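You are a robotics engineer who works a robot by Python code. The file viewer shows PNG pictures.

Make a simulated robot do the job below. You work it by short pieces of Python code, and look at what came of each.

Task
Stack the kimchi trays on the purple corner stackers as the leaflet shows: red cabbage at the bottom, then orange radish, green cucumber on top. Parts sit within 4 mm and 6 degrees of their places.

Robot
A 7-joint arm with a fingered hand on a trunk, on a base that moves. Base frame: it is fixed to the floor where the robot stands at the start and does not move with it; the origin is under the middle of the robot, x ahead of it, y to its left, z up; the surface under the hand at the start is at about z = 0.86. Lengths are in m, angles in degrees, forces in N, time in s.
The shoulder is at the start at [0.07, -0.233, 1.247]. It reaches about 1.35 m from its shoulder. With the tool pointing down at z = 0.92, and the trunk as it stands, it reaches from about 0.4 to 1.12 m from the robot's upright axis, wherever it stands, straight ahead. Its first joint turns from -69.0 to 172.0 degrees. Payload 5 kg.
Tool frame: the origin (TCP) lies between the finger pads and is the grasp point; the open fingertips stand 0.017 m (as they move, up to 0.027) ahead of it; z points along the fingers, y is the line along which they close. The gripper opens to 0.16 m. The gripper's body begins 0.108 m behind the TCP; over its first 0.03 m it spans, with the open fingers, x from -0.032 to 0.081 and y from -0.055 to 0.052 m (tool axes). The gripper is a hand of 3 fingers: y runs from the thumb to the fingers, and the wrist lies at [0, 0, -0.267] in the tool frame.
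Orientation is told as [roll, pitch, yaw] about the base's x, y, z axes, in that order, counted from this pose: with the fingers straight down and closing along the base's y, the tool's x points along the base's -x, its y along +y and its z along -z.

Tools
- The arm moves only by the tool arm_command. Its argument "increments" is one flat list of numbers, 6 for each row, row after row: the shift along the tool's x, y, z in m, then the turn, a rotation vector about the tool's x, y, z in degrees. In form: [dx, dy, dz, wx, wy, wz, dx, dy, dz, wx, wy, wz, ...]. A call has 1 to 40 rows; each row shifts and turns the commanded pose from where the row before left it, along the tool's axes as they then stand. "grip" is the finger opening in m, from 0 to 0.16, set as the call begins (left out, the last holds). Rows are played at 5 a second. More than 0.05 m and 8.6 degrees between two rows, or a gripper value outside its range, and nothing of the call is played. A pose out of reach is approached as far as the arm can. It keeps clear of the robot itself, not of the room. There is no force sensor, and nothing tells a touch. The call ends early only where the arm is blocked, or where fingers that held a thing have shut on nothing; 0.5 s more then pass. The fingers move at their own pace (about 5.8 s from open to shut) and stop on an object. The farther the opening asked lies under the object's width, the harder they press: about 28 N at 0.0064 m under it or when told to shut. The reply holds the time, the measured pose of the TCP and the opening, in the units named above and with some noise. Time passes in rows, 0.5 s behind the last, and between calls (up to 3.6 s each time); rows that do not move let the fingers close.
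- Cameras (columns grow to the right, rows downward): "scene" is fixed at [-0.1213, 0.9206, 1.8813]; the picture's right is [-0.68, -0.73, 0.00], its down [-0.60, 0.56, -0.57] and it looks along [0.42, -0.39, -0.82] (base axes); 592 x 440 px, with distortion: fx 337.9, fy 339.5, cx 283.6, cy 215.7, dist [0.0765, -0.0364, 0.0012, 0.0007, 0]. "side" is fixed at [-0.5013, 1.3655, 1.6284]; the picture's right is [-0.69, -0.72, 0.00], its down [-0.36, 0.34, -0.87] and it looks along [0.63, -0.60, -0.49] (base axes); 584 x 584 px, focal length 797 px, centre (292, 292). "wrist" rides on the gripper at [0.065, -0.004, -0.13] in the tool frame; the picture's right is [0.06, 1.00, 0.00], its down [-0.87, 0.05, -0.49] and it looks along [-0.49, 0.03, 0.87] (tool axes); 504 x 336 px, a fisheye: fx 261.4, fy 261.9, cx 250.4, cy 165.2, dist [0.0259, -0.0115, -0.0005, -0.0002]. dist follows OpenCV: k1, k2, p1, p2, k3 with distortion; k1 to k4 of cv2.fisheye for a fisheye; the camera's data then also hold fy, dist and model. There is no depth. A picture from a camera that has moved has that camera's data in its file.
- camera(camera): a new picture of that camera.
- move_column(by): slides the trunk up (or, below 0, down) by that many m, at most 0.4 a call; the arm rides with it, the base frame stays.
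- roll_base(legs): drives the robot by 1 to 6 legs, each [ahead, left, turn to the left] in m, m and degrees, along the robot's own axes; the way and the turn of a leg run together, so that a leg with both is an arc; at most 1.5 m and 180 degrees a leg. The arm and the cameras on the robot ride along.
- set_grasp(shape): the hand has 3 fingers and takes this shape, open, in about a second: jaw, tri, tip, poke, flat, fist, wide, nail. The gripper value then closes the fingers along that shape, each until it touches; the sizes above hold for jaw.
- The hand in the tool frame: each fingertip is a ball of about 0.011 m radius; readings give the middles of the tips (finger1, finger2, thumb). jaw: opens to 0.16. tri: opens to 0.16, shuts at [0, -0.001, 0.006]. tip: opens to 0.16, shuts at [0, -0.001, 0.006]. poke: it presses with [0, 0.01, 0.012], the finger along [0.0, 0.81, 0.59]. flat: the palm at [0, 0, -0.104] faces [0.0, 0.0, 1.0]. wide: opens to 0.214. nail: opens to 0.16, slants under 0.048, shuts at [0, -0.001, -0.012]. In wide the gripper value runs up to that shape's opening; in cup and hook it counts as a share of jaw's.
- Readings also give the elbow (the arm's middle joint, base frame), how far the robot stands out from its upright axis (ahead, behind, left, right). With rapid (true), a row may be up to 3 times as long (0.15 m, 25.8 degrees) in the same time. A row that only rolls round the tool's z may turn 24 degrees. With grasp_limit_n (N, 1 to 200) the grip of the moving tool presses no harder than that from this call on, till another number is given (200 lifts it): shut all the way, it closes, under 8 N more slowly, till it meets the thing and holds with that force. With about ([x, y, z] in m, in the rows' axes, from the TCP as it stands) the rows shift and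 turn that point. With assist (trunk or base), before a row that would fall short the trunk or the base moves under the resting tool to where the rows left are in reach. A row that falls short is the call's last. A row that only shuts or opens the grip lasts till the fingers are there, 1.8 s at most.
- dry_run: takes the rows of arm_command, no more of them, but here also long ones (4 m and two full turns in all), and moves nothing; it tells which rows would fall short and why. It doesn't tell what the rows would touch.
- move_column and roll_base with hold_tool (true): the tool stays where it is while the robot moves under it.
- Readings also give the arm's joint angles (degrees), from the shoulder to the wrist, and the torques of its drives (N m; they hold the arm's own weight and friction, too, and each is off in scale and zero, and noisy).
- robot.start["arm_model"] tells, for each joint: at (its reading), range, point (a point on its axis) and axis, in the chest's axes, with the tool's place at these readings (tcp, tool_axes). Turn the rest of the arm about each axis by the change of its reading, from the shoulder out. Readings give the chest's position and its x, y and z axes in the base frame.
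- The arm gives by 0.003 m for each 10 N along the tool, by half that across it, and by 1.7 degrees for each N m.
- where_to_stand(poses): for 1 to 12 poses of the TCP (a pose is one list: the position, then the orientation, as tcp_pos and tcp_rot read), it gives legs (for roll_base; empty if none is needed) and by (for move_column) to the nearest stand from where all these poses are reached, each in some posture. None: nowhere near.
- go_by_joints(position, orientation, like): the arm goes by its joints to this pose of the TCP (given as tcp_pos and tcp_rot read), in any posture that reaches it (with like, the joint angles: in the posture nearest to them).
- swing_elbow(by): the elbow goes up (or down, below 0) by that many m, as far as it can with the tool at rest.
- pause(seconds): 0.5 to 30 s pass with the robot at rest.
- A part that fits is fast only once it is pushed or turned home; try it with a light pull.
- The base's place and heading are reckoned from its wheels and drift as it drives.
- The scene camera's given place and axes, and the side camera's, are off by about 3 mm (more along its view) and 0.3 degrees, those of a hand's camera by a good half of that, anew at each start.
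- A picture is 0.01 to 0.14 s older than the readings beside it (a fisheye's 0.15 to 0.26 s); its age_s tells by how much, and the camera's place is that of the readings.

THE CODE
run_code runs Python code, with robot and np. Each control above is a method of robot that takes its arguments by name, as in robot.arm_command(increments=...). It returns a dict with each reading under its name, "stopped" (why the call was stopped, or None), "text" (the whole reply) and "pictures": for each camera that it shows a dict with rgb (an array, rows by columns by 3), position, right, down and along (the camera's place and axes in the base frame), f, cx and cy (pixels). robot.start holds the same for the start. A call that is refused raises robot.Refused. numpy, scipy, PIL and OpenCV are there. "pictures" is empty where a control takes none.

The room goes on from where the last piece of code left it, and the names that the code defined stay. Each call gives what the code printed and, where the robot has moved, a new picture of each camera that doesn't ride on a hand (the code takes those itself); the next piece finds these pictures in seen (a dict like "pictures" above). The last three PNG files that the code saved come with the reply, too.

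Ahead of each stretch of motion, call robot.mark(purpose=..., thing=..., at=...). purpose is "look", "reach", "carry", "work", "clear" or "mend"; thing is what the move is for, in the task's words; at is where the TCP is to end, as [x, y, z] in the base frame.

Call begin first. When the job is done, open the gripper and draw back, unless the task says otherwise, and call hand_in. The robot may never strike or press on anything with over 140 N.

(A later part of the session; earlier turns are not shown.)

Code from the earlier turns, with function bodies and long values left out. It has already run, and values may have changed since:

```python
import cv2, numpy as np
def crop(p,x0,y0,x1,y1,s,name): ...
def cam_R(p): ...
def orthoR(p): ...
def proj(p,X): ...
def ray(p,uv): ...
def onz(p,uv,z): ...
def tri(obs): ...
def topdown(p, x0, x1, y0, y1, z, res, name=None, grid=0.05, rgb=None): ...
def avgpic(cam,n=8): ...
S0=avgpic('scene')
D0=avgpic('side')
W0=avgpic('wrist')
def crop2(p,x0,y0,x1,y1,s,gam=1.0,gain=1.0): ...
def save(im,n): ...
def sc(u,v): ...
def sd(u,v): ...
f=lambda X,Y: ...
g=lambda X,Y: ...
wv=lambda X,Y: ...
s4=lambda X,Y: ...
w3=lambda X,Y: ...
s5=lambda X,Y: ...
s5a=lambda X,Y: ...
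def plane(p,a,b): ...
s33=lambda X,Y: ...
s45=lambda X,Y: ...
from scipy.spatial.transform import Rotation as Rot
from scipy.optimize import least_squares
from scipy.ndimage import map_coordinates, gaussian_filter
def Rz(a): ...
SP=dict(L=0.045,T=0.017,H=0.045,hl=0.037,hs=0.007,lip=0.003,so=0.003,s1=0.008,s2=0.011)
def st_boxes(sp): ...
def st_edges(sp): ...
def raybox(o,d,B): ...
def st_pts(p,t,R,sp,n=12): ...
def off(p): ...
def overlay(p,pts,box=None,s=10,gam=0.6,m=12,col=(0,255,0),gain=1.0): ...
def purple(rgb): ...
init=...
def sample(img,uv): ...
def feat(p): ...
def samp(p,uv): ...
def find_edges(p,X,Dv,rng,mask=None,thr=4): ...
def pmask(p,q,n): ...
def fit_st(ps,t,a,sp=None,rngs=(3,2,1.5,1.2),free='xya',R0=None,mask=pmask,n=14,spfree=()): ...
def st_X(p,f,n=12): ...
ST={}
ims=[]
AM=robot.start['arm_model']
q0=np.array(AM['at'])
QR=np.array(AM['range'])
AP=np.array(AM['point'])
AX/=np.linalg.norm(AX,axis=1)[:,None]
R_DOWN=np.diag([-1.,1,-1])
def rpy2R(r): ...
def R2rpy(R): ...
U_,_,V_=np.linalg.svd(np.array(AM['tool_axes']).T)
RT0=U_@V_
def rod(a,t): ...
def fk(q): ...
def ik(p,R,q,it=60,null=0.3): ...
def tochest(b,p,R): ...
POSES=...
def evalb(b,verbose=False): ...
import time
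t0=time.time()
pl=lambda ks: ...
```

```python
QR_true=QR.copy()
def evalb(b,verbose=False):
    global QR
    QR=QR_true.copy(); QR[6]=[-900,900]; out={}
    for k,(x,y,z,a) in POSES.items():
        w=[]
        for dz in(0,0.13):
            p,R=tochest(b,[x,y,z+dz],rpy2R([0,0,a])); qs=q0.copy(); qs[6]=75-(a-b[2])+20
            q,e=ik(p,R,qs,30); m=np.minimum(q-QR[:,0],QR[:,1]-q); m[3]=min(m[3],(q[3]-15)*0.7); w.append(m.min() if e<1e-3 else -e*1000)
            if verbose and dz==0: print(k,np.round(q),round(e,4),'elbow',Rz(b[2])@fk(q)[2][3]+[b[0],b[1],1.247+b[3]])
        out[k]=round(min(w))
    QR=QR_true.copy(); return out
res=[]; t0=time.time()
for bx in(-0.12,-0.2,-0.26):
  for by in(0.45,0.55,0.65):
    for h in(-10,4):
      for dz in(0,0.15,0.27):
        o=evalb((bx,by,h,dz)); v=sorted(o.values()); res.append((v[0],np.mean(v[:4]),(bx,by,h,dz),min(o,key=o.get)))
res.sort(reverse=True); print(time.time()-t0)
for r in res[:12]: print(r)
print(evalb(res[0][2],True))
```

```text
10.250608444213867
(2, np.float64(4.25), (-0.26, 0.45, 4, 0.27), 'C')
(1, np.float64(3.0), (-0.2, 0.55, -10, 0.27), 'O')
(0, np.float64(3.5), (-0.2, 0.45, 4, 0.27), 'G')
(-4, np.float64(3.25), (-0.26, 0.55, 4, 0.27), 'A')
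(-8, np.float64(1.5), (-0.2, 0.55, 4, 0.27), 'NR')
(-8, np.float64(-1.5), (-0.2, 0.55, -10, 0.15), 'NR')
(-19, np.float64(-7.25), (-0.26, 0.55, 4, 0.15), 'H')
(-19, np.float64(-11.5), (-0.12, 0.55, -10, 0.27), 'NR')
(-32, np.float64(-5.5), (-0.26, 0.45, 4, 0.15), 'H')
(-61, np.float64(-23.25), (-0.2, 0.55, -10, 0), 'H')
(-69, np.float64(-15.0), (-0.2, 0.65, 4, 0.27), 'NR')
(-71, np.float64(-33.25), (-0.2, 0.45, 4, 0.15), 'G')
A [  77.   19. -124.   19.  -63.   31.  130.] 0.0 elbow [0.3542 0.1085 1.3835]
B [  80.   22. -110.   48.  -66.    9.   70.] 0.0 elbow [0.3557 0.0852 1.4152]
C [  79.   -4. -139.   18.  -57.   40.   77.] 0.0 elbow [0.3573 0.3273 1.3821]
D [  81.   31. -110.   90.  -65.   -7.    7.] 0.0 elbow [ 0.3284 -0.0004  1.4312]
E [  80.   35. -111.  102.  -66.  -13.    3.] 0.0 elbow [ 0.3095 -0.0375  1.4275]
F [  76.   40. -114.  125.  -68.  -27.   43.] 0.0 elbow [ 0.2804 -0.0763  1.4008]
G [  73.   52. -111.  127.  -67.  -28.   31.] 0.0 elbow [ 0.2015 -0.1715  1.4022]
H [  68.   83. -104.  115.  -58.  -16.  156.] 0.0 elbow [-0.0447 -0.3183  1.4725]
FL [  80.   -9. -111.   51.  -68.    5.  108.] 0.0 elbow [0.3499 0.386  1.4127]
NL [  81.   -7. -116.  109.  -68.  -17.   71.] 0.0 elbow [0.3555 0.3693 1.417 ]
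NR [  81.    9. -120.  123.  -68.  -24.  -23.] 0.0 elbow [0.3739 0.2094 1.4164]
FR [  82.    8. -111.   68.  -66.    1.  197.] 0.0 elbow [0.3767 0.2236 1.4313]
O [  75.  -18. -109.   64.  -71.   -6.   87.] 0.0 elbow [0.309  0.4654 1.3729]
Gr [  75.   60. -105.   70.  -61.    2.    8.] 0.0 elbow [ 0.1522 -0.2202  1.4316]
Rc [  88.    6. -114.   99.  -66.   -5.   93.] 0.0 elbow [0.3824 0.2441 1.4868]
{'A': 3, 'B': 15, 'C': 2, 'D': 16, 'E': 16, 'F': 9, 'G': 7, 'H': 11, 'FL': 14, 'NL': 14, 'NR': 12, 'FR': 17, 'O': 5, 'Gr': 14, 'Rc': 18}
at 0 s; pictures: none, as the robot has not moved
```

```python
res=[]; t0=time.time()
for bx in(-0.18,-0.22,-0.26,-0.30):
  for by in(0.36,0.42,0.48,0.54):
    for h in(0,8,16):
      for dz in(0.25,):
        res.append(((bx,by,h,dz),evalb((bx,by,h,dz))))
for ks in(list(POSES),['H','F','G','E','FL','NL','NR','FR','O','Rc'],['A','B','C','D','FL','NL','NR','FR','Gr','Rc']):
    rr=sorted(res,key=lambda r:-min(r[1][k] for k in ks))
    print(ks)
    for b,o in rr[:4]: print(b,o)
```

```text
['A', 'B', 'C', 'D', 'E', 'F', 'G', 'H', 'FL', 'NL', 'NR', 'FR', 'O', 'Gr', 'Rc']
(-0.26, 0.42, 8, 0.25) {'A': 12, 'B': 14, 'C': 5, 'D': 16, 'E': 16, 'F': 7, 'G': 4, 'H': 9, 'FL': 15, 'NL': 15, 'NR': 11, 'FR': 17, 'O': 6, 'Gr': 13, 'Rc': 18}
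(-0.26, 0.48, 8, 0.25) {'A': 8, 'B': 14, 'C': 10, 'D': 15, 'E': 15, 'F': 5, 'G': 4, 'H': 10, 'FL': 16, 'NL': 17, 'NR': 6, 'FR': 16, 'O': 13, 'Gr': 12, 'Rc': 18}
(-0.22, 0.48, 0, 0.25) {'A': 13, 'B': 15, 'C': 12, 'D': 16, 'E': 16, 'F': 4, 'G': 3, 'H': 8, 'FL': 15, 'NL': 11, 'NR': 7, 'FR': 17, 'O': 4, 'Gr': 13, 'Rc': 18}
(-0.3, 0.42, 16, 0.25) {'A': 8, 'B': 13, 'C': 3, 'D': 15, 'E': 14, 'F': 7, 'G': 5, 'H': 12, 'FL': 15, 'NL': 18, 'NR': 11, 'FR': 16, 'O': 15, 'Gr': 12, 'Rc': 18}
['H', 'F', 'G', 'E', 'FL', 'NL', 'NR', 'FR', 'O', 'Rc']
(-0.3, 0.48, 8, 0.25) {'A': -17, 'B': 13, 'C': -24, 'D': 15, 'E': 15, 'F': 10, 'G': 9, 'H': 9, 'FL': 15, 'NL': 17, 'NR': 10, 'FR': 16, 'O': 13, 'Gr': 13, 'Rc': 18}
(-0.3, 0.54, 0, 0.25) {'A': -207, 'B': 6, 'C': -171, 'D': 16, 'E': 15, 'F': 13, 'G': 12, 'H': 9, 'FL': 15, 'NL': 17, 'NR': 10, 'FR': 16, 'O': 10, 'Gr': 13, 'Rc': 18}
(-0.26, 0.54, 0, 0.25) {'A': -49, 'B': 14, 'C': 3, 'D': 16, 'E': 15, 'F': 8, 'G': 9, 'H': 8, 'FL': 16, 'NL': 16, 'NR': 6, 'FR': 17, 'O': 10, 'Gr': 13, 'Rc': 18}
(-0.3, 0.36, 16, 0.25) {'A': 12, 'B': 14, 'C': 2, 'D': 15, 'E': 15, 'F': 10, 'G': 6, 'H': 10, 'FL': 14, 'NL': 17, 'NR': 16, 'FR': 16, 'O': 8, 'Gr': 12, 'Rc': 18}
['A', 'B', 'C', 'D', 'FL', 'NL', 'NR', 'FR', 'Gr', 'Rc']
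(-0.26, 0.36, 16, 0.25) {'A': 13, 'B': 14, 'C': 13, 'D': 15, 'E': 15, 'F': 5, 'G': 1, 'H': 11, 'FL': 15, 'NL': 17, 'NR': 13, 'FR': 16, 'O': 9, 'Gr': 12, 'Rc': 18}
(-0.22, 0.36, 16, 0.25) {'A': 13, 'B': 14, 'C': 14, 'D': 15, 'E': 15, 'F': 1, 'G': -32, 'H': 7, 'FL': 16, 'NL': 15, 'NR': 11, 'FR': 17, 'O': 9, 'Gr': 11, 'Rc': 18}
(-0.18, 0.36, 16, 0.25) {'A': 13, 'B': 14, 'C': 15, 'D': 15, 'E': 15, 'F': -31, 'G': -78, 'H': 3, 'FL': 17, 'NL': 12, 'NR': 8, 'FR': 17, 'O': 8, 'Gr': 11, 'Rc': 18}
(-0.22, 0.36, 8, 0.25) {'A': 13, 'B': 15, 'C': 14, 'D': 16, 'E': 16, 'F': 5, 'G': 1, 'H': 8, 'FL': 11, 'NL': 8, 'NR': 14, 'FR': 17, 'O': -2, 'Gr': 12, 'Rc': 18}
at 0 s; pictures: none, as the robot has not moved
```

```python
ps=[robot.camera(camera='wrist')['pictures']['wrist'] for i in range(5)]
for p in ps: print(p['position'],p['right'],p['along'],p['age_s'])
print('noise',np.std(ps[0]['rgb'].astype(float)-ps[1]['rgb']))
def rows_from(poses,p,R):
    rows=[]
    for p2,R2 in poses:
        rows.append(np.r_[R.T@(p2-p),Rot.from_matrix(R.T@R2).as_rotvec(degrees=True)]); p,R=p2,R2
    return np.array(rows)
def virt(b,x,y,z,a):
    return np.r_[Rz(-b[2])@(np.array([x,y,z])-[b[0],b[1],b[3]]),a-b[2]]
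def dry(b,seq):
    cur=np.r_[robot.start['tcp_pos'],0]; W=[]; lab=[]
    for k,dz in seq:
        x,y,z,a=POSES[k[0] if isinstance(k,tuple) else k]
        if isinstance(k,tuple): a=k[1]
        v=virt(b,x,y,z+dz,a); n=max(1,int(np.ceil(abs(v[3]-cur[3])/80)))
        for i in range(n): W.append(cur+(v-cur)*(i+1)/n); lab.append((k,dz))
        cur=v
    rows=rows_from([(w[:3],rpy2R([0,0,w[3]])) for w in W],np.array(robot.start['tcp_pos']),rpy2R([0,0,0]))
    try: r=robot.dry_run(increments=rows.ravel().tolist()); print([f'{i+1}:{l}' for i,l in enumerate(lab)],'\n',r['text'])
    except robot.Refused as e: print('refused',e)
def via(*ks): return [(k,d) for k in ks for d in(0.1,0,0.1)]
b=(-0.27,0.5,5,0.22)
dry(b,via('F','NL','E','NR','D',('FR',228.5)))
dry(b,via('B','FL','O','Rc'))
dry(b,via('H','FL','G','NR'))
dry(b,via('A','FL','C','NL'))
dry(b,via('Gr','Rc'))
an=np.linspace(0,6.28,80); C_=np.c_[-0.27+0.28*np.cos(an),0.5+0.28*np.sin(an),0*an]
save(overlay(S0,np.vstack([C_,C_+[0.27,-0.5,0]]),box=(0,0,592,440),s=2,gam=1),'a.png')
```

```text
[ 0.601  -0.1518  1.3013] [-0.0613  0.9982  0.    ] [ 0.4896  0.0301 -0.8714] 0.24
[ 0.601  -0.1518  1.3013] [-0.0613  0.9982  0.    ] [ 0.4896  0.0301 -0.8714] 0.24
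[ 0.601  -0.1518  1.3013] [-0.0613  0.9982  0.    ] [ 0.4896  0.0301 -0.8714] 0.24
[ 0.601  -0.1518  1.3013] [-0.0613  0.9982  0.    ] [ 0.4896  0.0301 -0.8714] 0.24
[ 0.601  -0.1518  1.3013] [-0.0613  0.9982  0.    ] [ 0.4896  0.0301 -0.8714] 0.24
noise 2.814227056508461
["1:('F', 0.1)", "2:('F', 0)", "3:('F', 0.1)", "4:('NL', 0.1)", "5:('NL', 0)", "6:('NL', 0.1)", "7:('E', 0.1)", "8:('E', 0)", "9:('E', 0.1)", "10:('NR', 0.1)", "11:('NR', 0)", "12:('NR', 0.1)", "13:('D', 0.1)", "14:('D', 0.1)", "15:('D', 0)", "16:('D', 0.1)", "17:(('FR', 228.5), 0.1)", "18:(('FR', 228.5), 0.1)", "19:(('FR', 228.5), 0.1)", "20:(('FR', 228.5), 0)", "21:(('FR', 228.5), 0.1)"] 
 every row is in reach
fingertips at the last pose, as now bent (base frame): [[0.923, -0.073, 0.773], [0.901, -0.094, 0.773], [0.787, 0.048, 0.775]]
["1:('B', 0.1)", "2:('B', 0)", "3:('B', 0.1)", "4:('FL', 0.1)", "5:('FL', 0)", "6:('FL', 0.1)", "7:('O', 0.1)", "8:('O', 0)", "9:('O', 0.1)", "10:('Rc', 0.1)", "11:('Rc', 0)", "12:('Rc', 0.1)"] 
 every row is in reach
fingertips at the last pose, as now bent (base frame): [[0.619, 0.161, 0.824], [0.649, 0.161, 0.824], [0.63, -0.021, 0.826]]
["1:('H', 0.1)", "2:('H', 0.1)", "3:('H', 0)", "4:('H', 0.1)", "5:('FL', 0.1)", "6:('FL', 0.1)", "7:('FL', 0)", "8:('FL', 0.1)", "9:('G', 0.1)", "10:('G', 0.1)", "11:('G', 0)", "12:('G', 0.1)", "13:('NR', 0.1)", "14:('NR', 0.1)", "15:('NR', 0)", "16:('NR', 0.1)"] 
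 every row is in reach
fingertips at the last pose, as now bent (base frame): [[0.365, -0.079, 0.774], [0.344, -0.057, 0.774], [0.486, 0.058, 0.776]]
["1:('A', 0.1)", "2:('A', 0.1)", "3:('A', 0)", "4:('A', 0.1)", "5:('FL', 0.1)", "6:('FL', 0)", "7:('FL', 0.1)", "8:('C', 0.1)", "9:('C', 0)", "10:('C', 0.1)", "11:('NL', 0.1)", "12:('NL', 0.1)", "13:('NL', 0)", "14:('NL', 0.1)"] 
 every row is in reach
fingertips at the last pose, as now bent (base frame): [[0.346, 0.21, 0.774], [0.368, 0.231, 0.774], [0.482, 0.088, 0.776]]
["1:('Gr', 0.1)", "2:('Gr', 0)", "3:('Gr', 0.1)", "4:('Rc', 0.1)", "5:('Rc', 0)", "6:('Rc', 0.1)"] 
 every row is in reach
fingertips at the last pose, as now bent (base frame): [[0.619, 0.161, 0.824], [0.649, 0.161, 0.824], [0.63, -0.021, 0.826]]
at 0 s; pictures: scene, side, a.png
```

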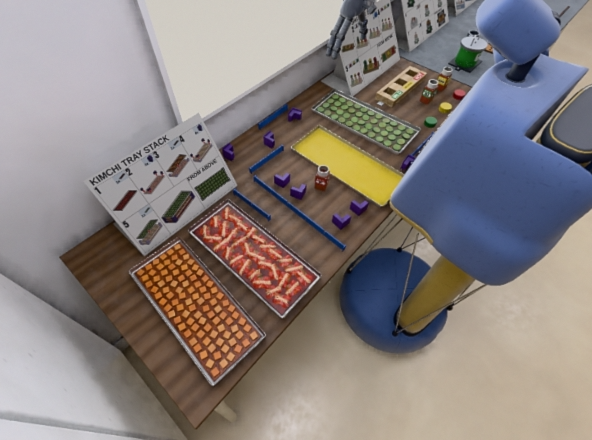

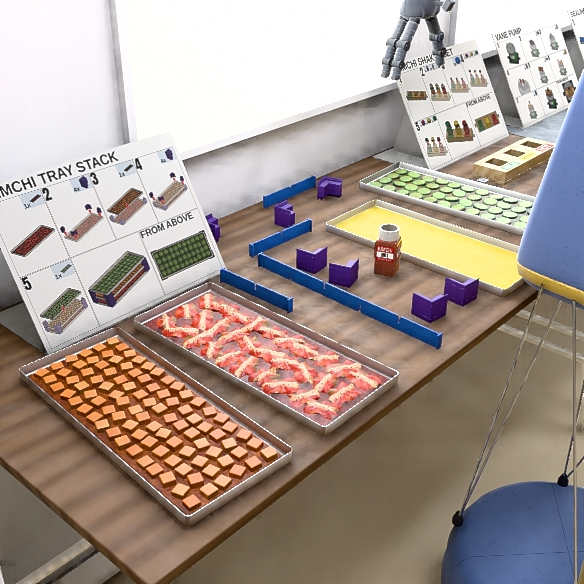

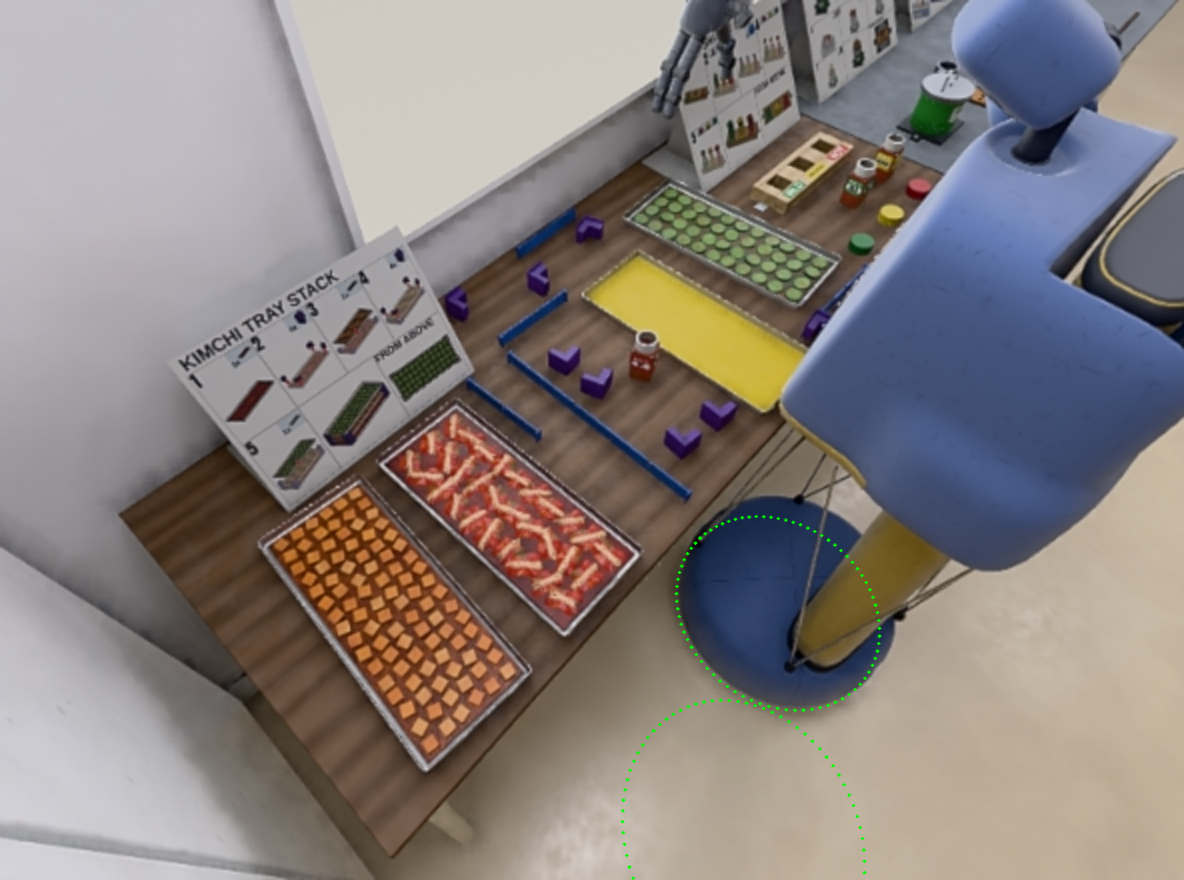

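```python
robot.mark(purpose='reach',thing='purple corner stacker',at=[0.41,0.41,1.17])
r=robot.roll_base(legs=[[-0.247,0.51,5]]); print(r['text'])
if not r['stopped']:
    r=robot.move_column(by=0.22,hold_tool=True); print(r['text'])
LAST=r
W1=avgpic('wrist',4); S1=avgpic('scene'); D1=avgpic('side')
save(crop2(W1,0,0,504,336,3),'a.png')
```

```text
clock: 3.3
tcp_pos: [0.4123, 0.3952, 1.1712]
tcp_rot: [0.2, 0.1, 4.8]
finger_gap: 0.1598
shape: jaw
fingertips: [[0.0149, 0.0898, 0.006], [-0.0155, 0.0899, 0.0053], [-0.0006, -0.0915, 0.005]]
joint angles: [129.1, 34.9, -107.1, 113.0, -83.7, 31.4, 75.0]
joint torques: [53.32, -11.76, 13.89, -3.39, 0.64, -0.37, -0.37]
elbow: [0.2269, 0.0025, 1.5398]
trunk travel left (down, up): [-0.637, 0.303]
robot x, y, heading: [-0.2647, 0.4904, 4.9]
stands out: [0.728, 0.28, 0.28, 0.62]
chest position: [-0.2578, 0.4828, 1.2472]
chest axes: [[0.9963, 0.0861, -0.0044], [-0.0861, 0.9963, 0.0043], [0.0047, -0.0039, 1.0]]
clock: 7.2
tcp_pos: [0.4112, 0.3966, 1.1705]
tcp_rot: [0.1, 0.1, 4.8]
finger_gap: 0.1598
shape: jaw
fingertips: [[0.0149, 0.0898, 0.006], [-0.0155, 0.0899, 0.0053], [-0.0006, -0.0915, 0.005]]
joint angles: [113.8, 35.5, -113.3, 118.4, -73.0, 12.5, 80.8]
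joint torques: [57.56, -8.05, 14.38, -0.08, 0.49, -0.43, -0.29]
elbow: [0.2922, 0.0014, 1.6437]
trunk travel left (down, up): [-0.857, 0.083]
robot x, y, heading: [-0.2644, 0.49, 4.9]
stands out: [0.717, 0.28, 0.28, 0.629]
chest position: [-0.2577, 0.4829, 1.4686]
chest axes: [[0.9963, 0.086, -0.0045], [-0.086, 0.9963, 0.0036], [0.0047, -0.0032, 1.0]]
at 7 s; pictures: scene, side, a.png
```

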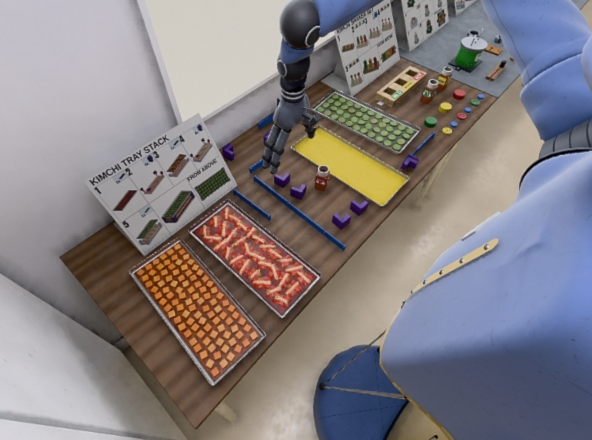

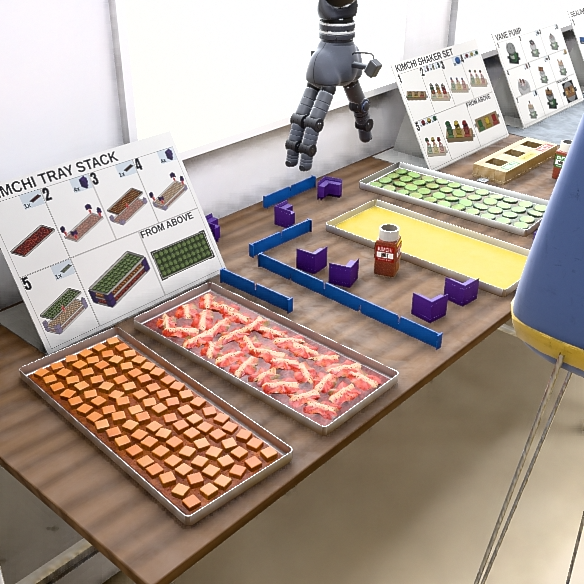

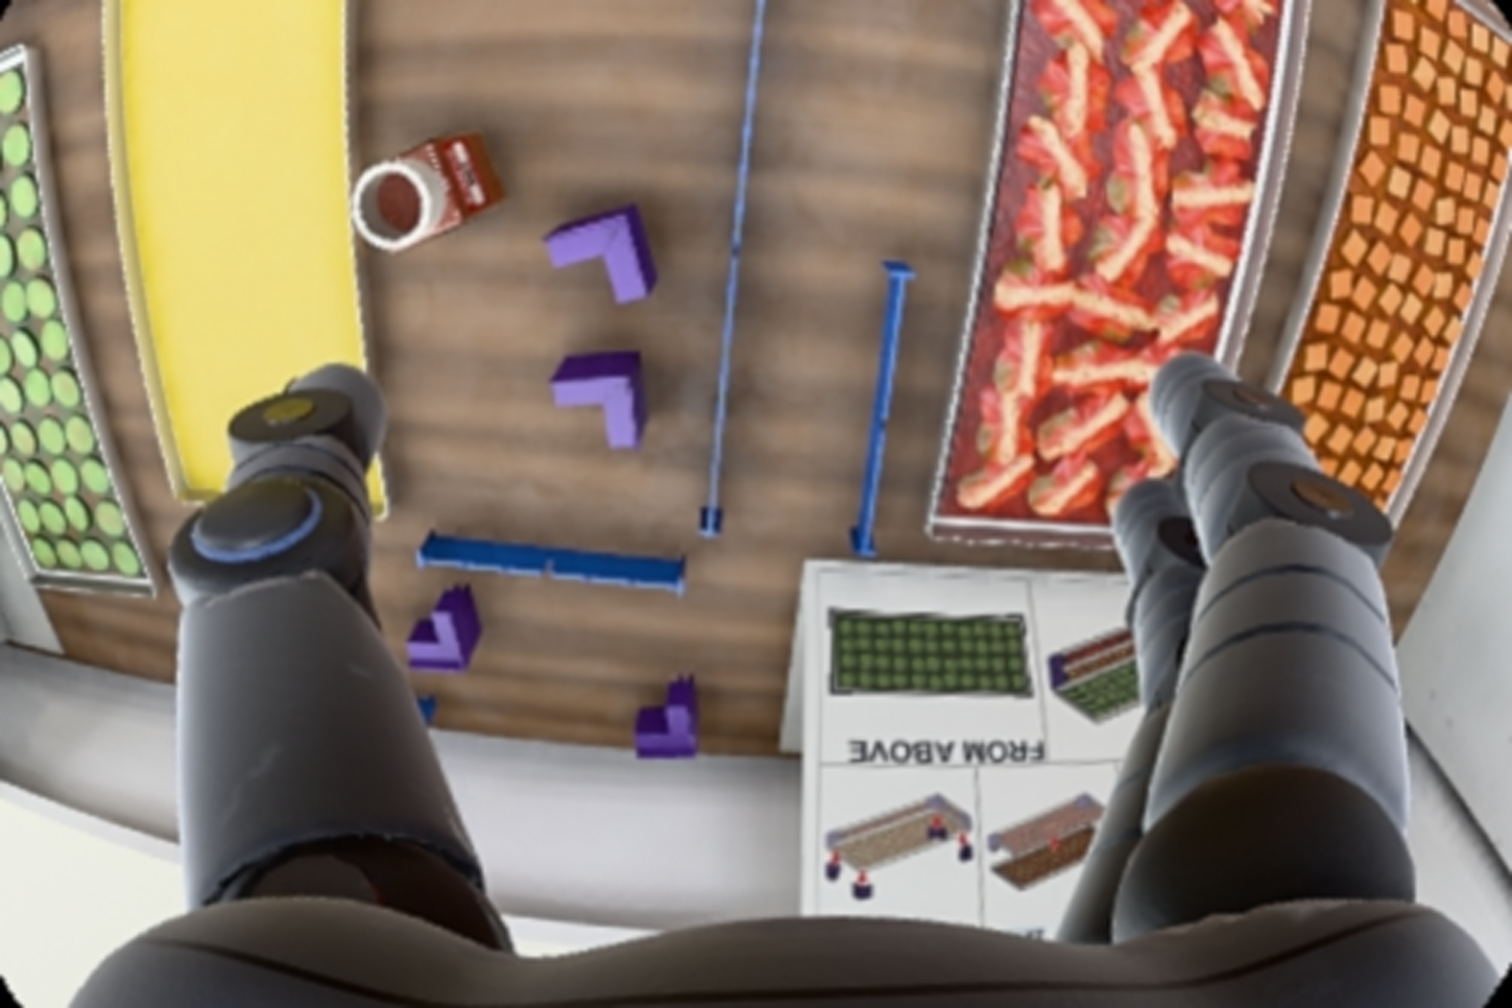

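```python
ims=[]
for k in 'BCDE':
    f0=ST[k,'side']; f_=fit_st([W1],f0['t'],f0['a'],rngs=(5,4,3,2,1.5,1.2)); ST[k,'w1']=f_
    print(k,f_['t'],round(f_['a'],1),round(f_['rms'],2),'d side',f_['t']-f0['t'],'d w0',f_['t']-ST[k,'wrist']['t']); ims.append(overlay(W1,st_X(W1,f_,8),m=30,s=6))
f_=fit_st([S1],[0.255,-0.105,0.861],-25); ST['H','scene']=f_; print(f_['t'],f_['a'])
save(np.vstack([np.hstack(ims),np.hstack([overlay(S1,st_X(S1,f_,8),m=30,s=12),crop2(W1,130,185,170,225,18,0.6)])]),'a.png')
save(crop2(W1,260,180,400,305,10),'b.png')
save(np.hstack([crop2(D1,300,395,350,445,15),crop2(D1,125,295,175,345,15)]),'c.png')
```

```text
B [0.7346 0.2415 0.861 ] 54.8 0.31 d side [-0.0007  0.0015  0.    ] d w0 [0.0002 0.0041 0.    ]
C [0.7912 0.412  0.861 ] 57.1 0.37 d side [-0.0021 -0.0005  0.    ] d w0 [0.0005 0.0035 0.    ]
D [0.5035 0.344  0.861 ] 146.0 0.35 d side [ 0.0036 -0.0025  0.    ] d w0 [0.0015 0.0018 0.    ]
E [0.4167 0.3326 0.861 ] 157.4 0.38 d side [ 0.0042 -0.0026  0.    ] d w0 [0.0014 0.0016 0.    ]
[ 0.2573 -0.1056  0.861 ] -34.796356550191035
at 7 s; pictures: a.png, b.png, c.png
```

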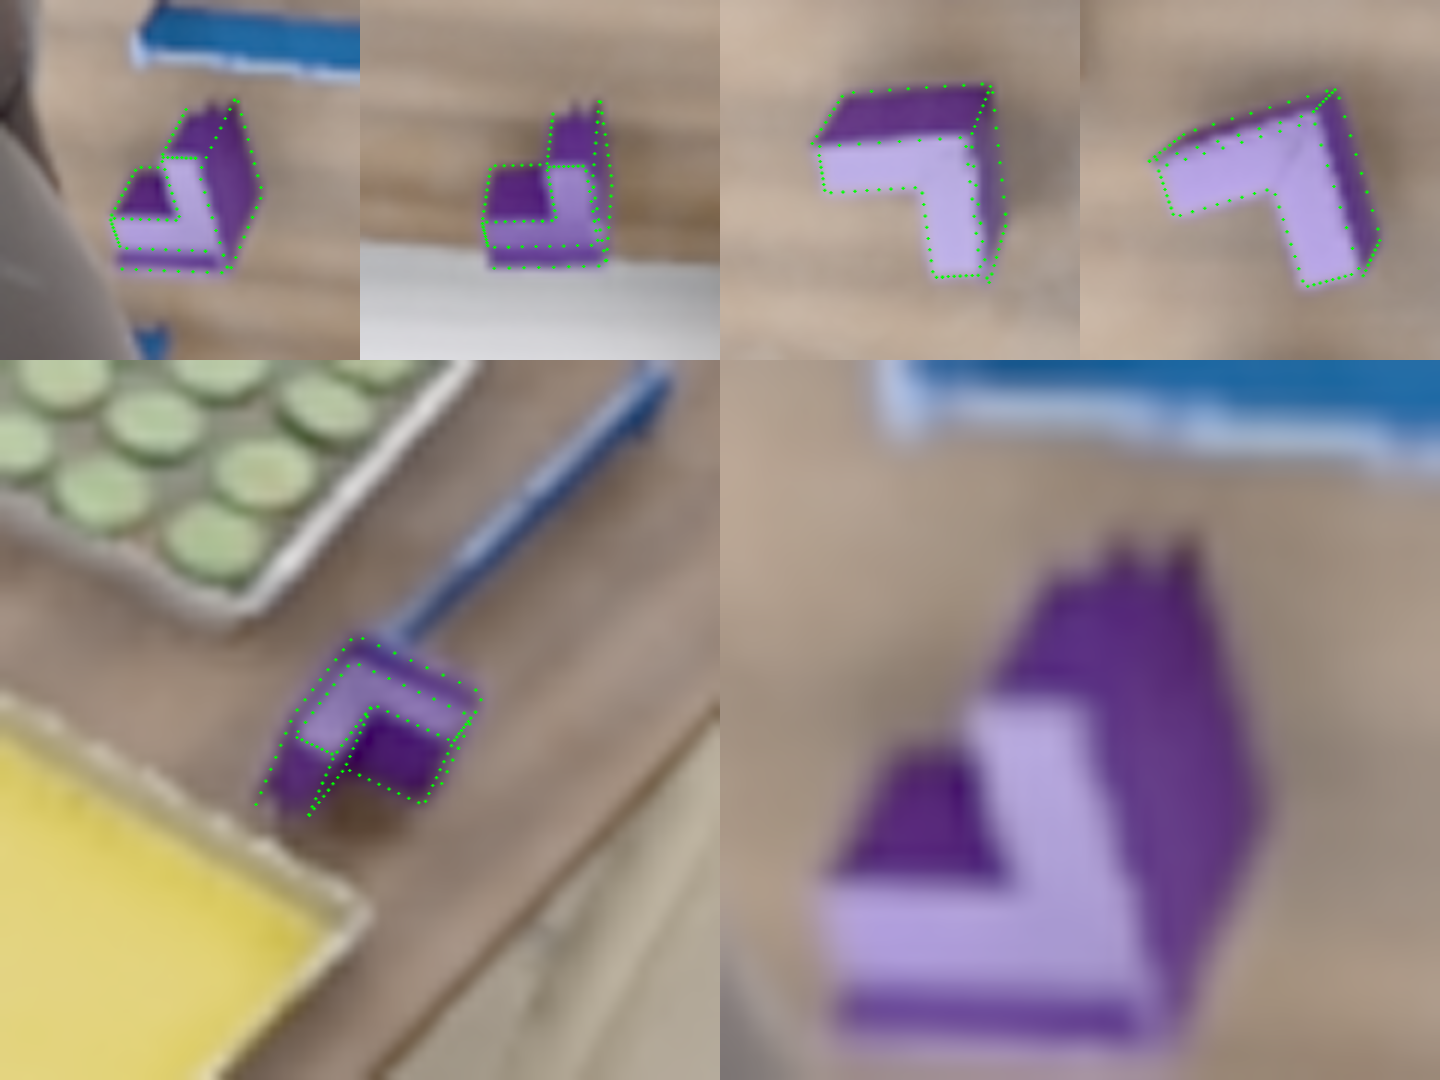

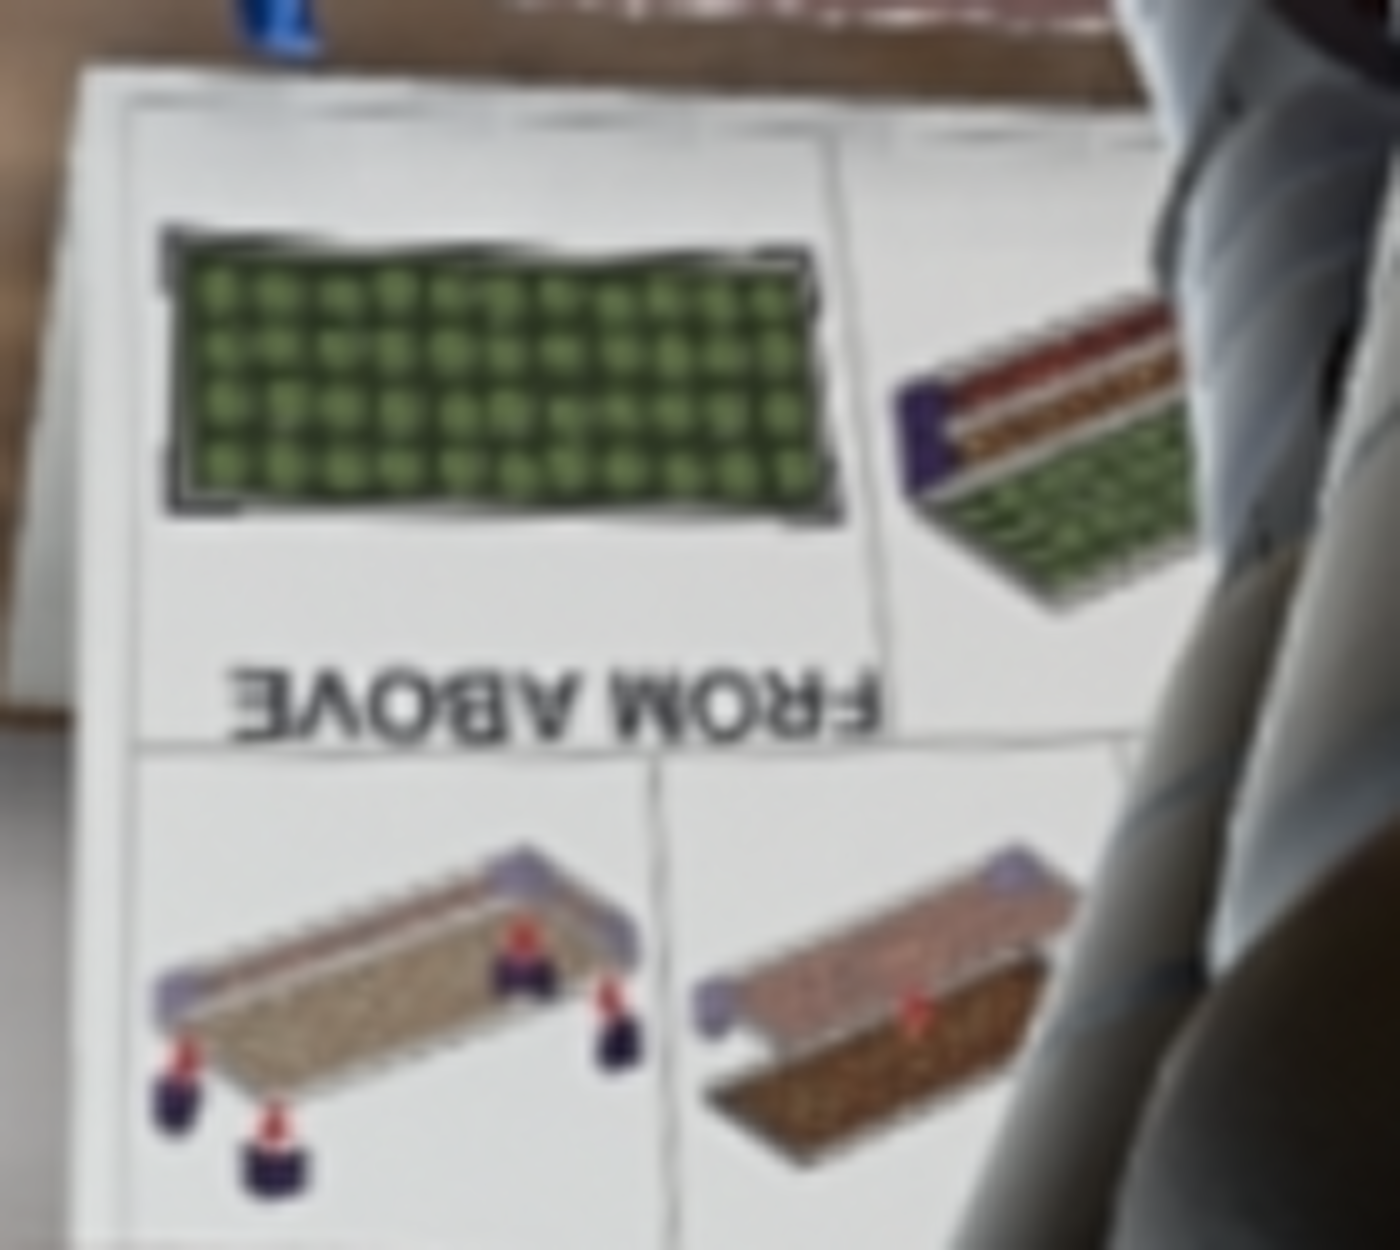

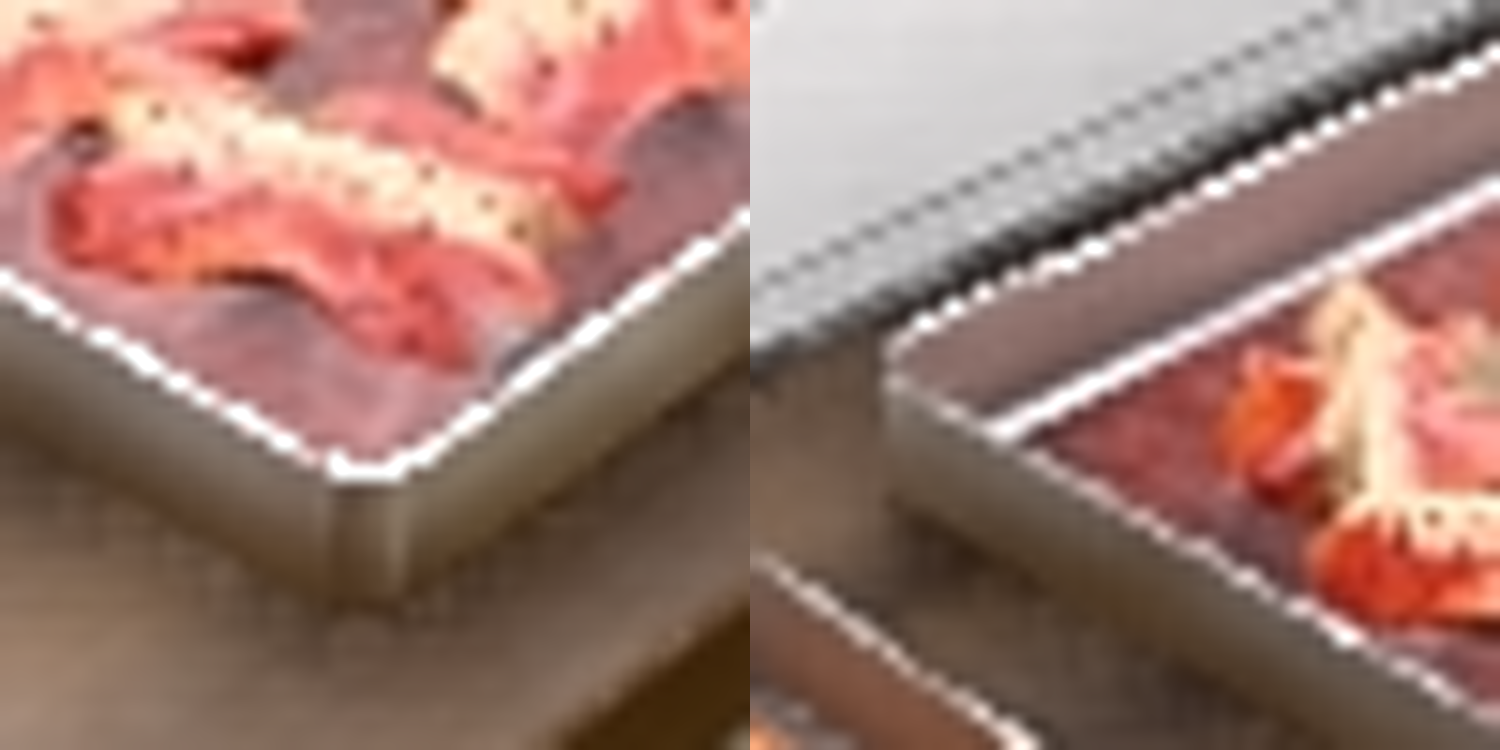

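```python
from scipy.interpolate import BSpline
LOG=[]
def pose_of(r): return np.array(r['tcp_pos']),rpy2R(r['tcp_rot'])
CMD=dict(p=pose_of(LAST)[0],R=pose_of(LAST)[1],psi=LAST['tcp_rot'][2])
def curve(pts,n=400):
    pts=np.array(pts,float); k=min(2,len(pts)-1)
    t=np.r_[[0]*k,np.linspace(0,1,len(pts)-k+1),[1]*k]
    return BSpline(t,pts,k)(np.linspace(0,1,n))
def plan(wps,v=0.04,w=8.0,nmin=1,tilt=None,ease=True):
    # wps: control points (x,y,z,psi); smooth curve from the commanded pose
    C=curve([np.r_[CMD['p'],CMD['psi']]]+[np.array(x,float) for x in wps]); d=np.diff(C,axis=0)
    s=np.r_[0,np.cumsum(np.maximum(np.linalg.norm(d[:,:3],axis=1)/v,np.abs(d[:,3])/w)+1e-9)]
    n=max(nmin,int(np.ceil(s[-1])))
    while True:
        i=np.arange(n)+.5; sp=np.minimum(1,np.minimum(i,n-i)/2.5) if ease else np.ones(n)
        if sp.max()/sp.sum()*s[-1]<=1.0001: break
        n+=1
    ss=np.cumsum(sp)/sp.sum(); Q=np.c_[[np.interp(ss*s[-1],s,C[:,j]) for j in range(4)]].T
    t0=Rot.from_matrix(CMD['R']@rpy2R([0,0,CMD['psi']]).T).as_rotvec(); t1=t0 if tilt is None else np.radians(np.r_[tilt,0][:3])
    return [(q[:3],Rot.from_rotvec(t0+(t1-t0)*u).as_matrix()@rpy2R([0,0,q[3]]),q[3]) for q,u in zip(Q,ss)]
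def brief(r):
    print('t',r['clock'],'stop',r['stopped'],'pos',r['tcp_pos'],'rot',r['tcp_rot'],'gap',r['finger_gap'],'\n  err mm',np.round((np.array(r['tcp_pos'])-CMD['p'])*1e3,1),'q',r['joint angles'],'\n  tq',r['joint torques'],'tips',r['fingertips'],'chest',r['chest position'])
def play(PL,hold=0,dry=False,**kw):
    global LAST
    rows=rows_from([(a,b) for a,b,c in PL],CMD['p'],CMD['R']) if PL else np.zeros((0,6))
    rows=np.vstack([rows,np.zeros((hold,6))]); assert len(rows)<=40,len(rows)
    if len(PL)>5 or dry:
        d=robot.dry_run(increments=rows.ravel().tolist())['text']
        if dry: print(len(rows),d); return
        assert d.startswith('every row is in reach'),d
    r=robot.arm_command(increments=rows.ravel().tolist(),**kw); LAST=r
    if PL: CMD.update(p=PL[-1][0],R=PL[-1][1],psi=PL[-1][2])
    LOG.append(({k:v for k,v in r.items() if k!='pictures'},dict(CMD))); brief(r)
    if r['stopped']: print(r['text']); raise RuntimeError('stopped')
    return r
def go(wps,v=0.04,w=8.0,nmin=1,tilt=None,ease=True,**kw): return play(plan(wps,v,w,nmin,tilt,ease),**kw)
WP={}
def wpic(name,n=4):
    p=avgpic('wrist',n); p['tp'],p['tR']=pose_of(LAST); p['cp'],p['cR']=CMD['p'].copy(),CMD['R'].copy(); p['tips']=np.array(LAST['fingertips']); WP[name]=p; return p
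def u2(a): return np.array([np.cos(np.radians(a)),np.sin(np.radians(a)),0])
W1=wpic('w1')
f_=ST['B','w1']; g=f_['t']-0.019*u2(f_['a']); psi=f_['a']-90; print(g,psi)
robot.mark(purpose='reach',thing='purple corner stacker',at=[g[0],g[1],0.891])
go([[g[0]-0.02,g[1],1.08,psi],[g[0],g[1],0.945,psi]],nmin=19,tilt=[0,0],grip=0.04)
W=wpic('B_h'); save(crop2(W,0,0,504,336,3),'a.png')
D=avgpic('side',4); save(crop2(D,220,80,360,240,7),'b.png')
```

```text
[0.7236 0.226  0.861 ] -35.248872143886615
t 12.0 stop None pos [0.7225, 0.2283, 0.9471] rot [-0.1, 0.0, -35.1] gap 0.0412 
  err mm [-1.1  2.3  2.1] q [94.2, 28.0, -123.8, 62.2, -62.6, 17.2, 77.4] 
  tq [75.46, -4.71, 12.33, -1.74, 0.49, -0.4, -0.38] tips [[0.0149, 0.0299, 0.0054], [-0.0154, 0.0294, 0.0057], [0.0, -0.0317, 0.0053]] chest [-0.2561, 0.4833, 1.4669]
at 12 s; pictures: scene, side, a.png, b.png
```

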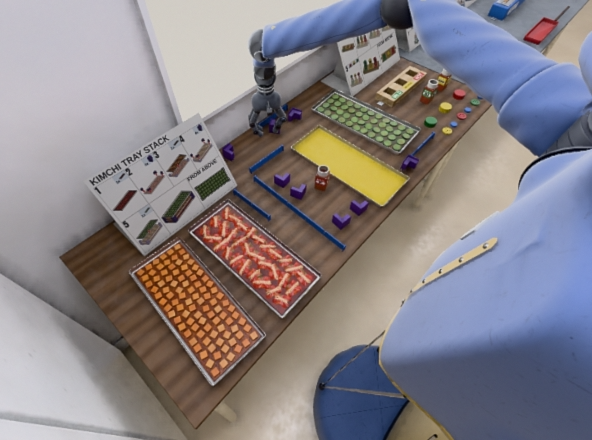

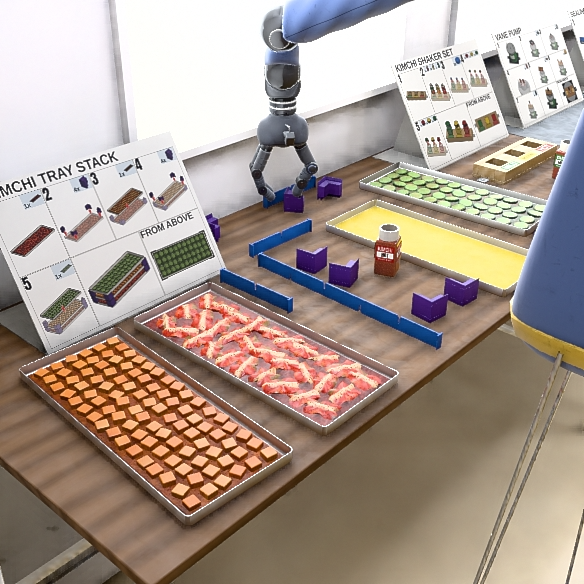

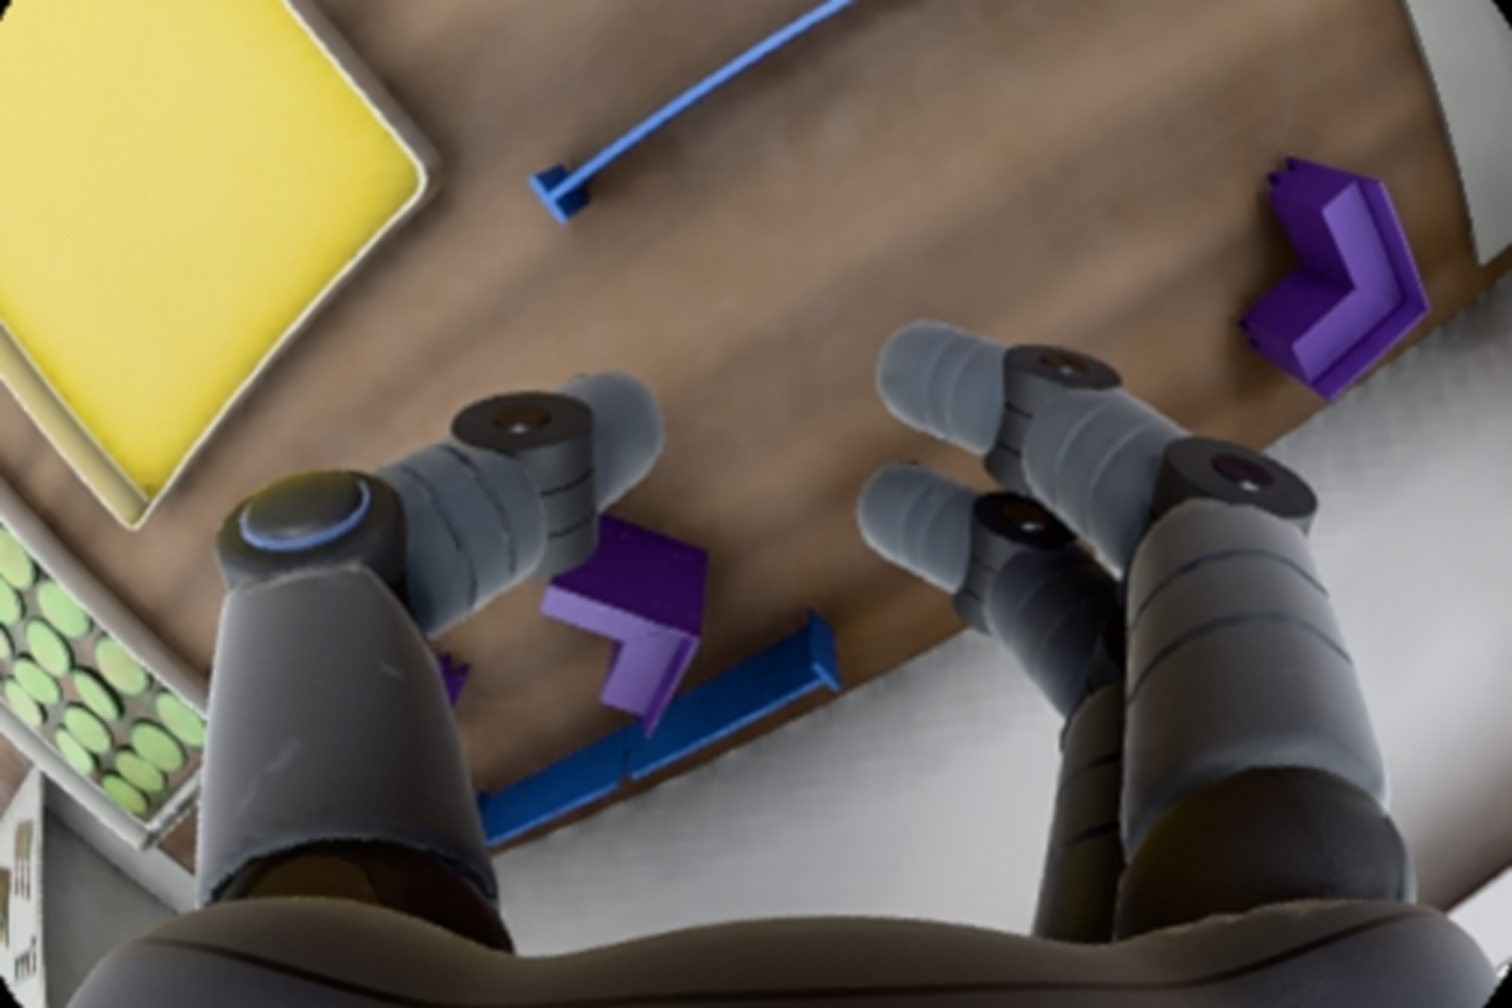

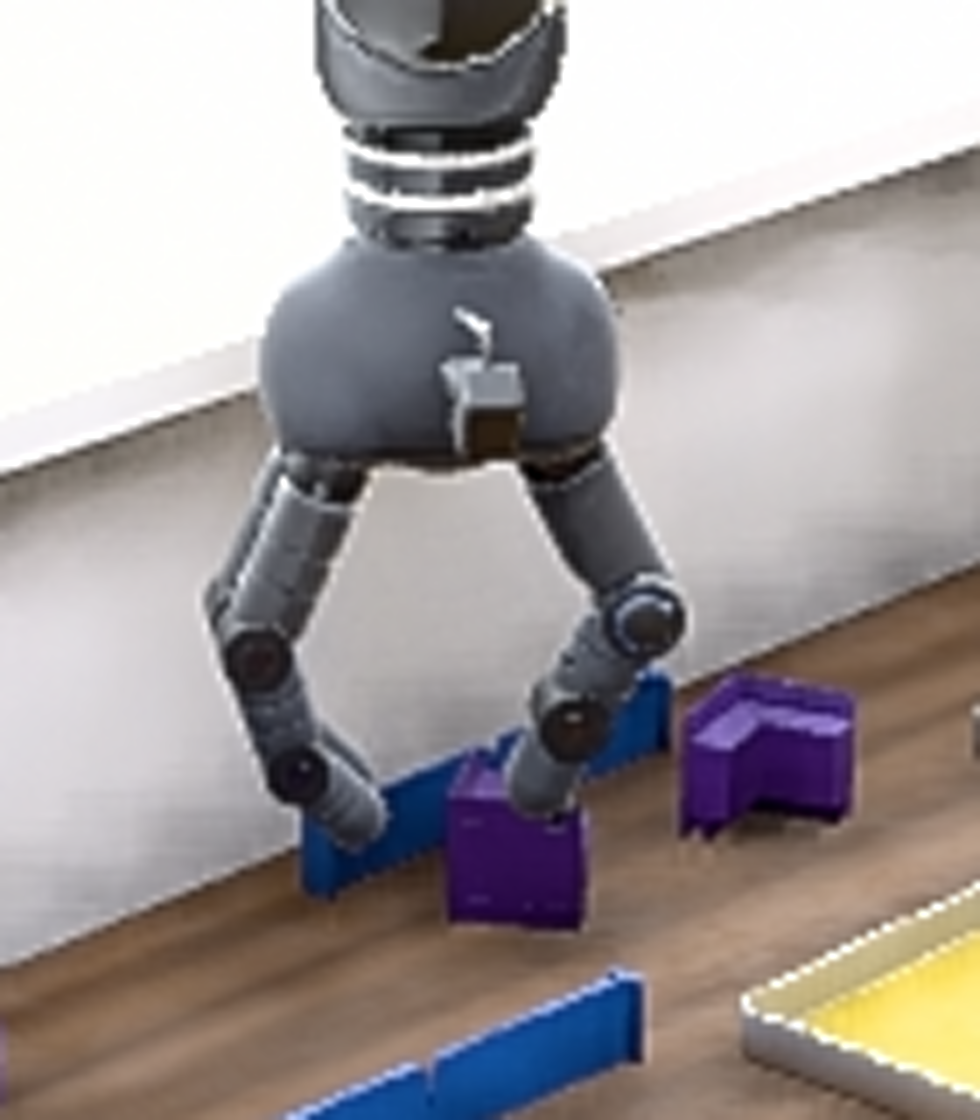

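```python
print(LAST['text'])
S=avgpic('scene',4); D=avgpic('side',4)
c=onz(W,[w3(708,552),w3(602,515)],0.861); print(c, onz(W,[w3(700,637),w3(652,737)],0.906))
d=c[1]-c[0]; a=np.degrees(np.arctan2(d[1],d[0]))-135; print(a)
fw=fit_st([W],c[0],a,rngs=(5,4,3,2,1.5)); print(fw['t'],fw['a'],fw['rms'])
fc=fit_st([W],ST['C','w1']['t'],57,rngs=(5,4,3,2,1.5)); print(fc['t'],fc['a'],fc['rms'])
save(np.vstack([np.hstack([overlay(W,st_X(W,fw),m=50,s=7),overlay(W,st_X(W,fc),m=50,s=7)]),np.hstack([overlay(D,st_X(D,fw),m=25,s=14),overlay(S,st_X(S,fw),m=25,s=14)])]),'a.png')
PL_=None
sv=dict(CMD); CMD.update(p=WP['w1']['cp'],R=WP['w1']['cR'],psi=4.8)
PL_=plan([[g[0]-0.02,g[1],1.08,psi],[g[0],g[1],0.945,psi]],nmin=19,tilt=[0,0]); CMD.update(sv)
print(np.array([np.r_[a,c] for a,b,c in PL_]))
save(np.vstack([crop2(D1,190,150,400,280,5),crop2(D,190,150,400,280,5)]),'b.png')
```

```text
clock: 12.0
tcp_pos: [0.7225, 0.2283, 0.9471]
tcp_rot: [-0.1, 0.0, -35.1]
finger_gap: 0.0412
shape: jaw
fingertips: [[0.0149, 0.0299, 0.0054], [-0.0154, 0.0294, 0.0057], [0.0, -0.0317, 0.0053]]
joint angles: [94.2, 28.0, -123.8, 62.2, -62.6, 17.2, 77.4]
joint torques: [75.46, -4.71, 12.33, -1.74, 0.49, -0.4, -0.38]
elbow: [0.3541, 0.0716, 1.4855]
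joints allow a turn about the tool's z of: [110.0, -260.0]
trunk travel left (down, up): [-0.857, 0.083]
robot x, y, heading: [-0.2644, 0.49, 4.9]
stands out: [1.033, 0.28, 0.28, 0.575]
chest position: [-0.2561, 0.4833, 1.4669]
chest axes: [[0.9963, 0.086, -0.0056], [-0.086, 0.9963, 0.0038], [0.0059, -0.0033, 1.0]]
[[0.7805 0.1752 0.861 ]
 [0.7506 0.1536 0.861 ]] [[0.7796 0.1756 0.906 ]
 [0.8062 0.1395 0.906 ]]
-279.0624446172832
[0.7801 0.1755 0.861 ] 79.62382344273215 0.4146938393764606
[0.7893 0.4082 0.861 ] 55.81402190033458 0.5762926571026333
[[  0.4156   0.394    1.1691   4.1923]
 [  0.4289   0.3863   1.1649   2.3735]
 [  0.451    0.3734   1.1575  -0.6426]
 [  0.4731   0.3607   1.1498  -3.6367]
 [  0.495    0.348    1.1415  -6.6055]
 [  0.5167   0.3355   1.1327  -9.5445]
 [  0.5383   0.3231   1.1234 -12.448 ]
 [  0.5598   0.3109   1.1134 -15.3085]
 [  0.5809   0.299    1.1026 -18.1165]
 [  0.6018   0.2873   1.0909 -20.8587]
 [  0.6222   0.2759   1.0781 -23.517 ]
 [  0.642    0.2651   1.0641 -26.0657]
 [  0.661    0.2549   1.0486 -28.467 ]
 [  0.6789   0.2455   1.0313 -30.6648]
 [  0.6951   0.2373   1.0118 -32.5747]
 [  0.7088   0.231    0.9899 -34.0743]
 [  0.7189   0.227    0.9657 -35.0075]
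 [  0.7227   0.226    0.9502 -35.2336]
 [  0.7236   0.226    0.945  -35.2489]]
at 12 s; pictures: a.png, b.png
```

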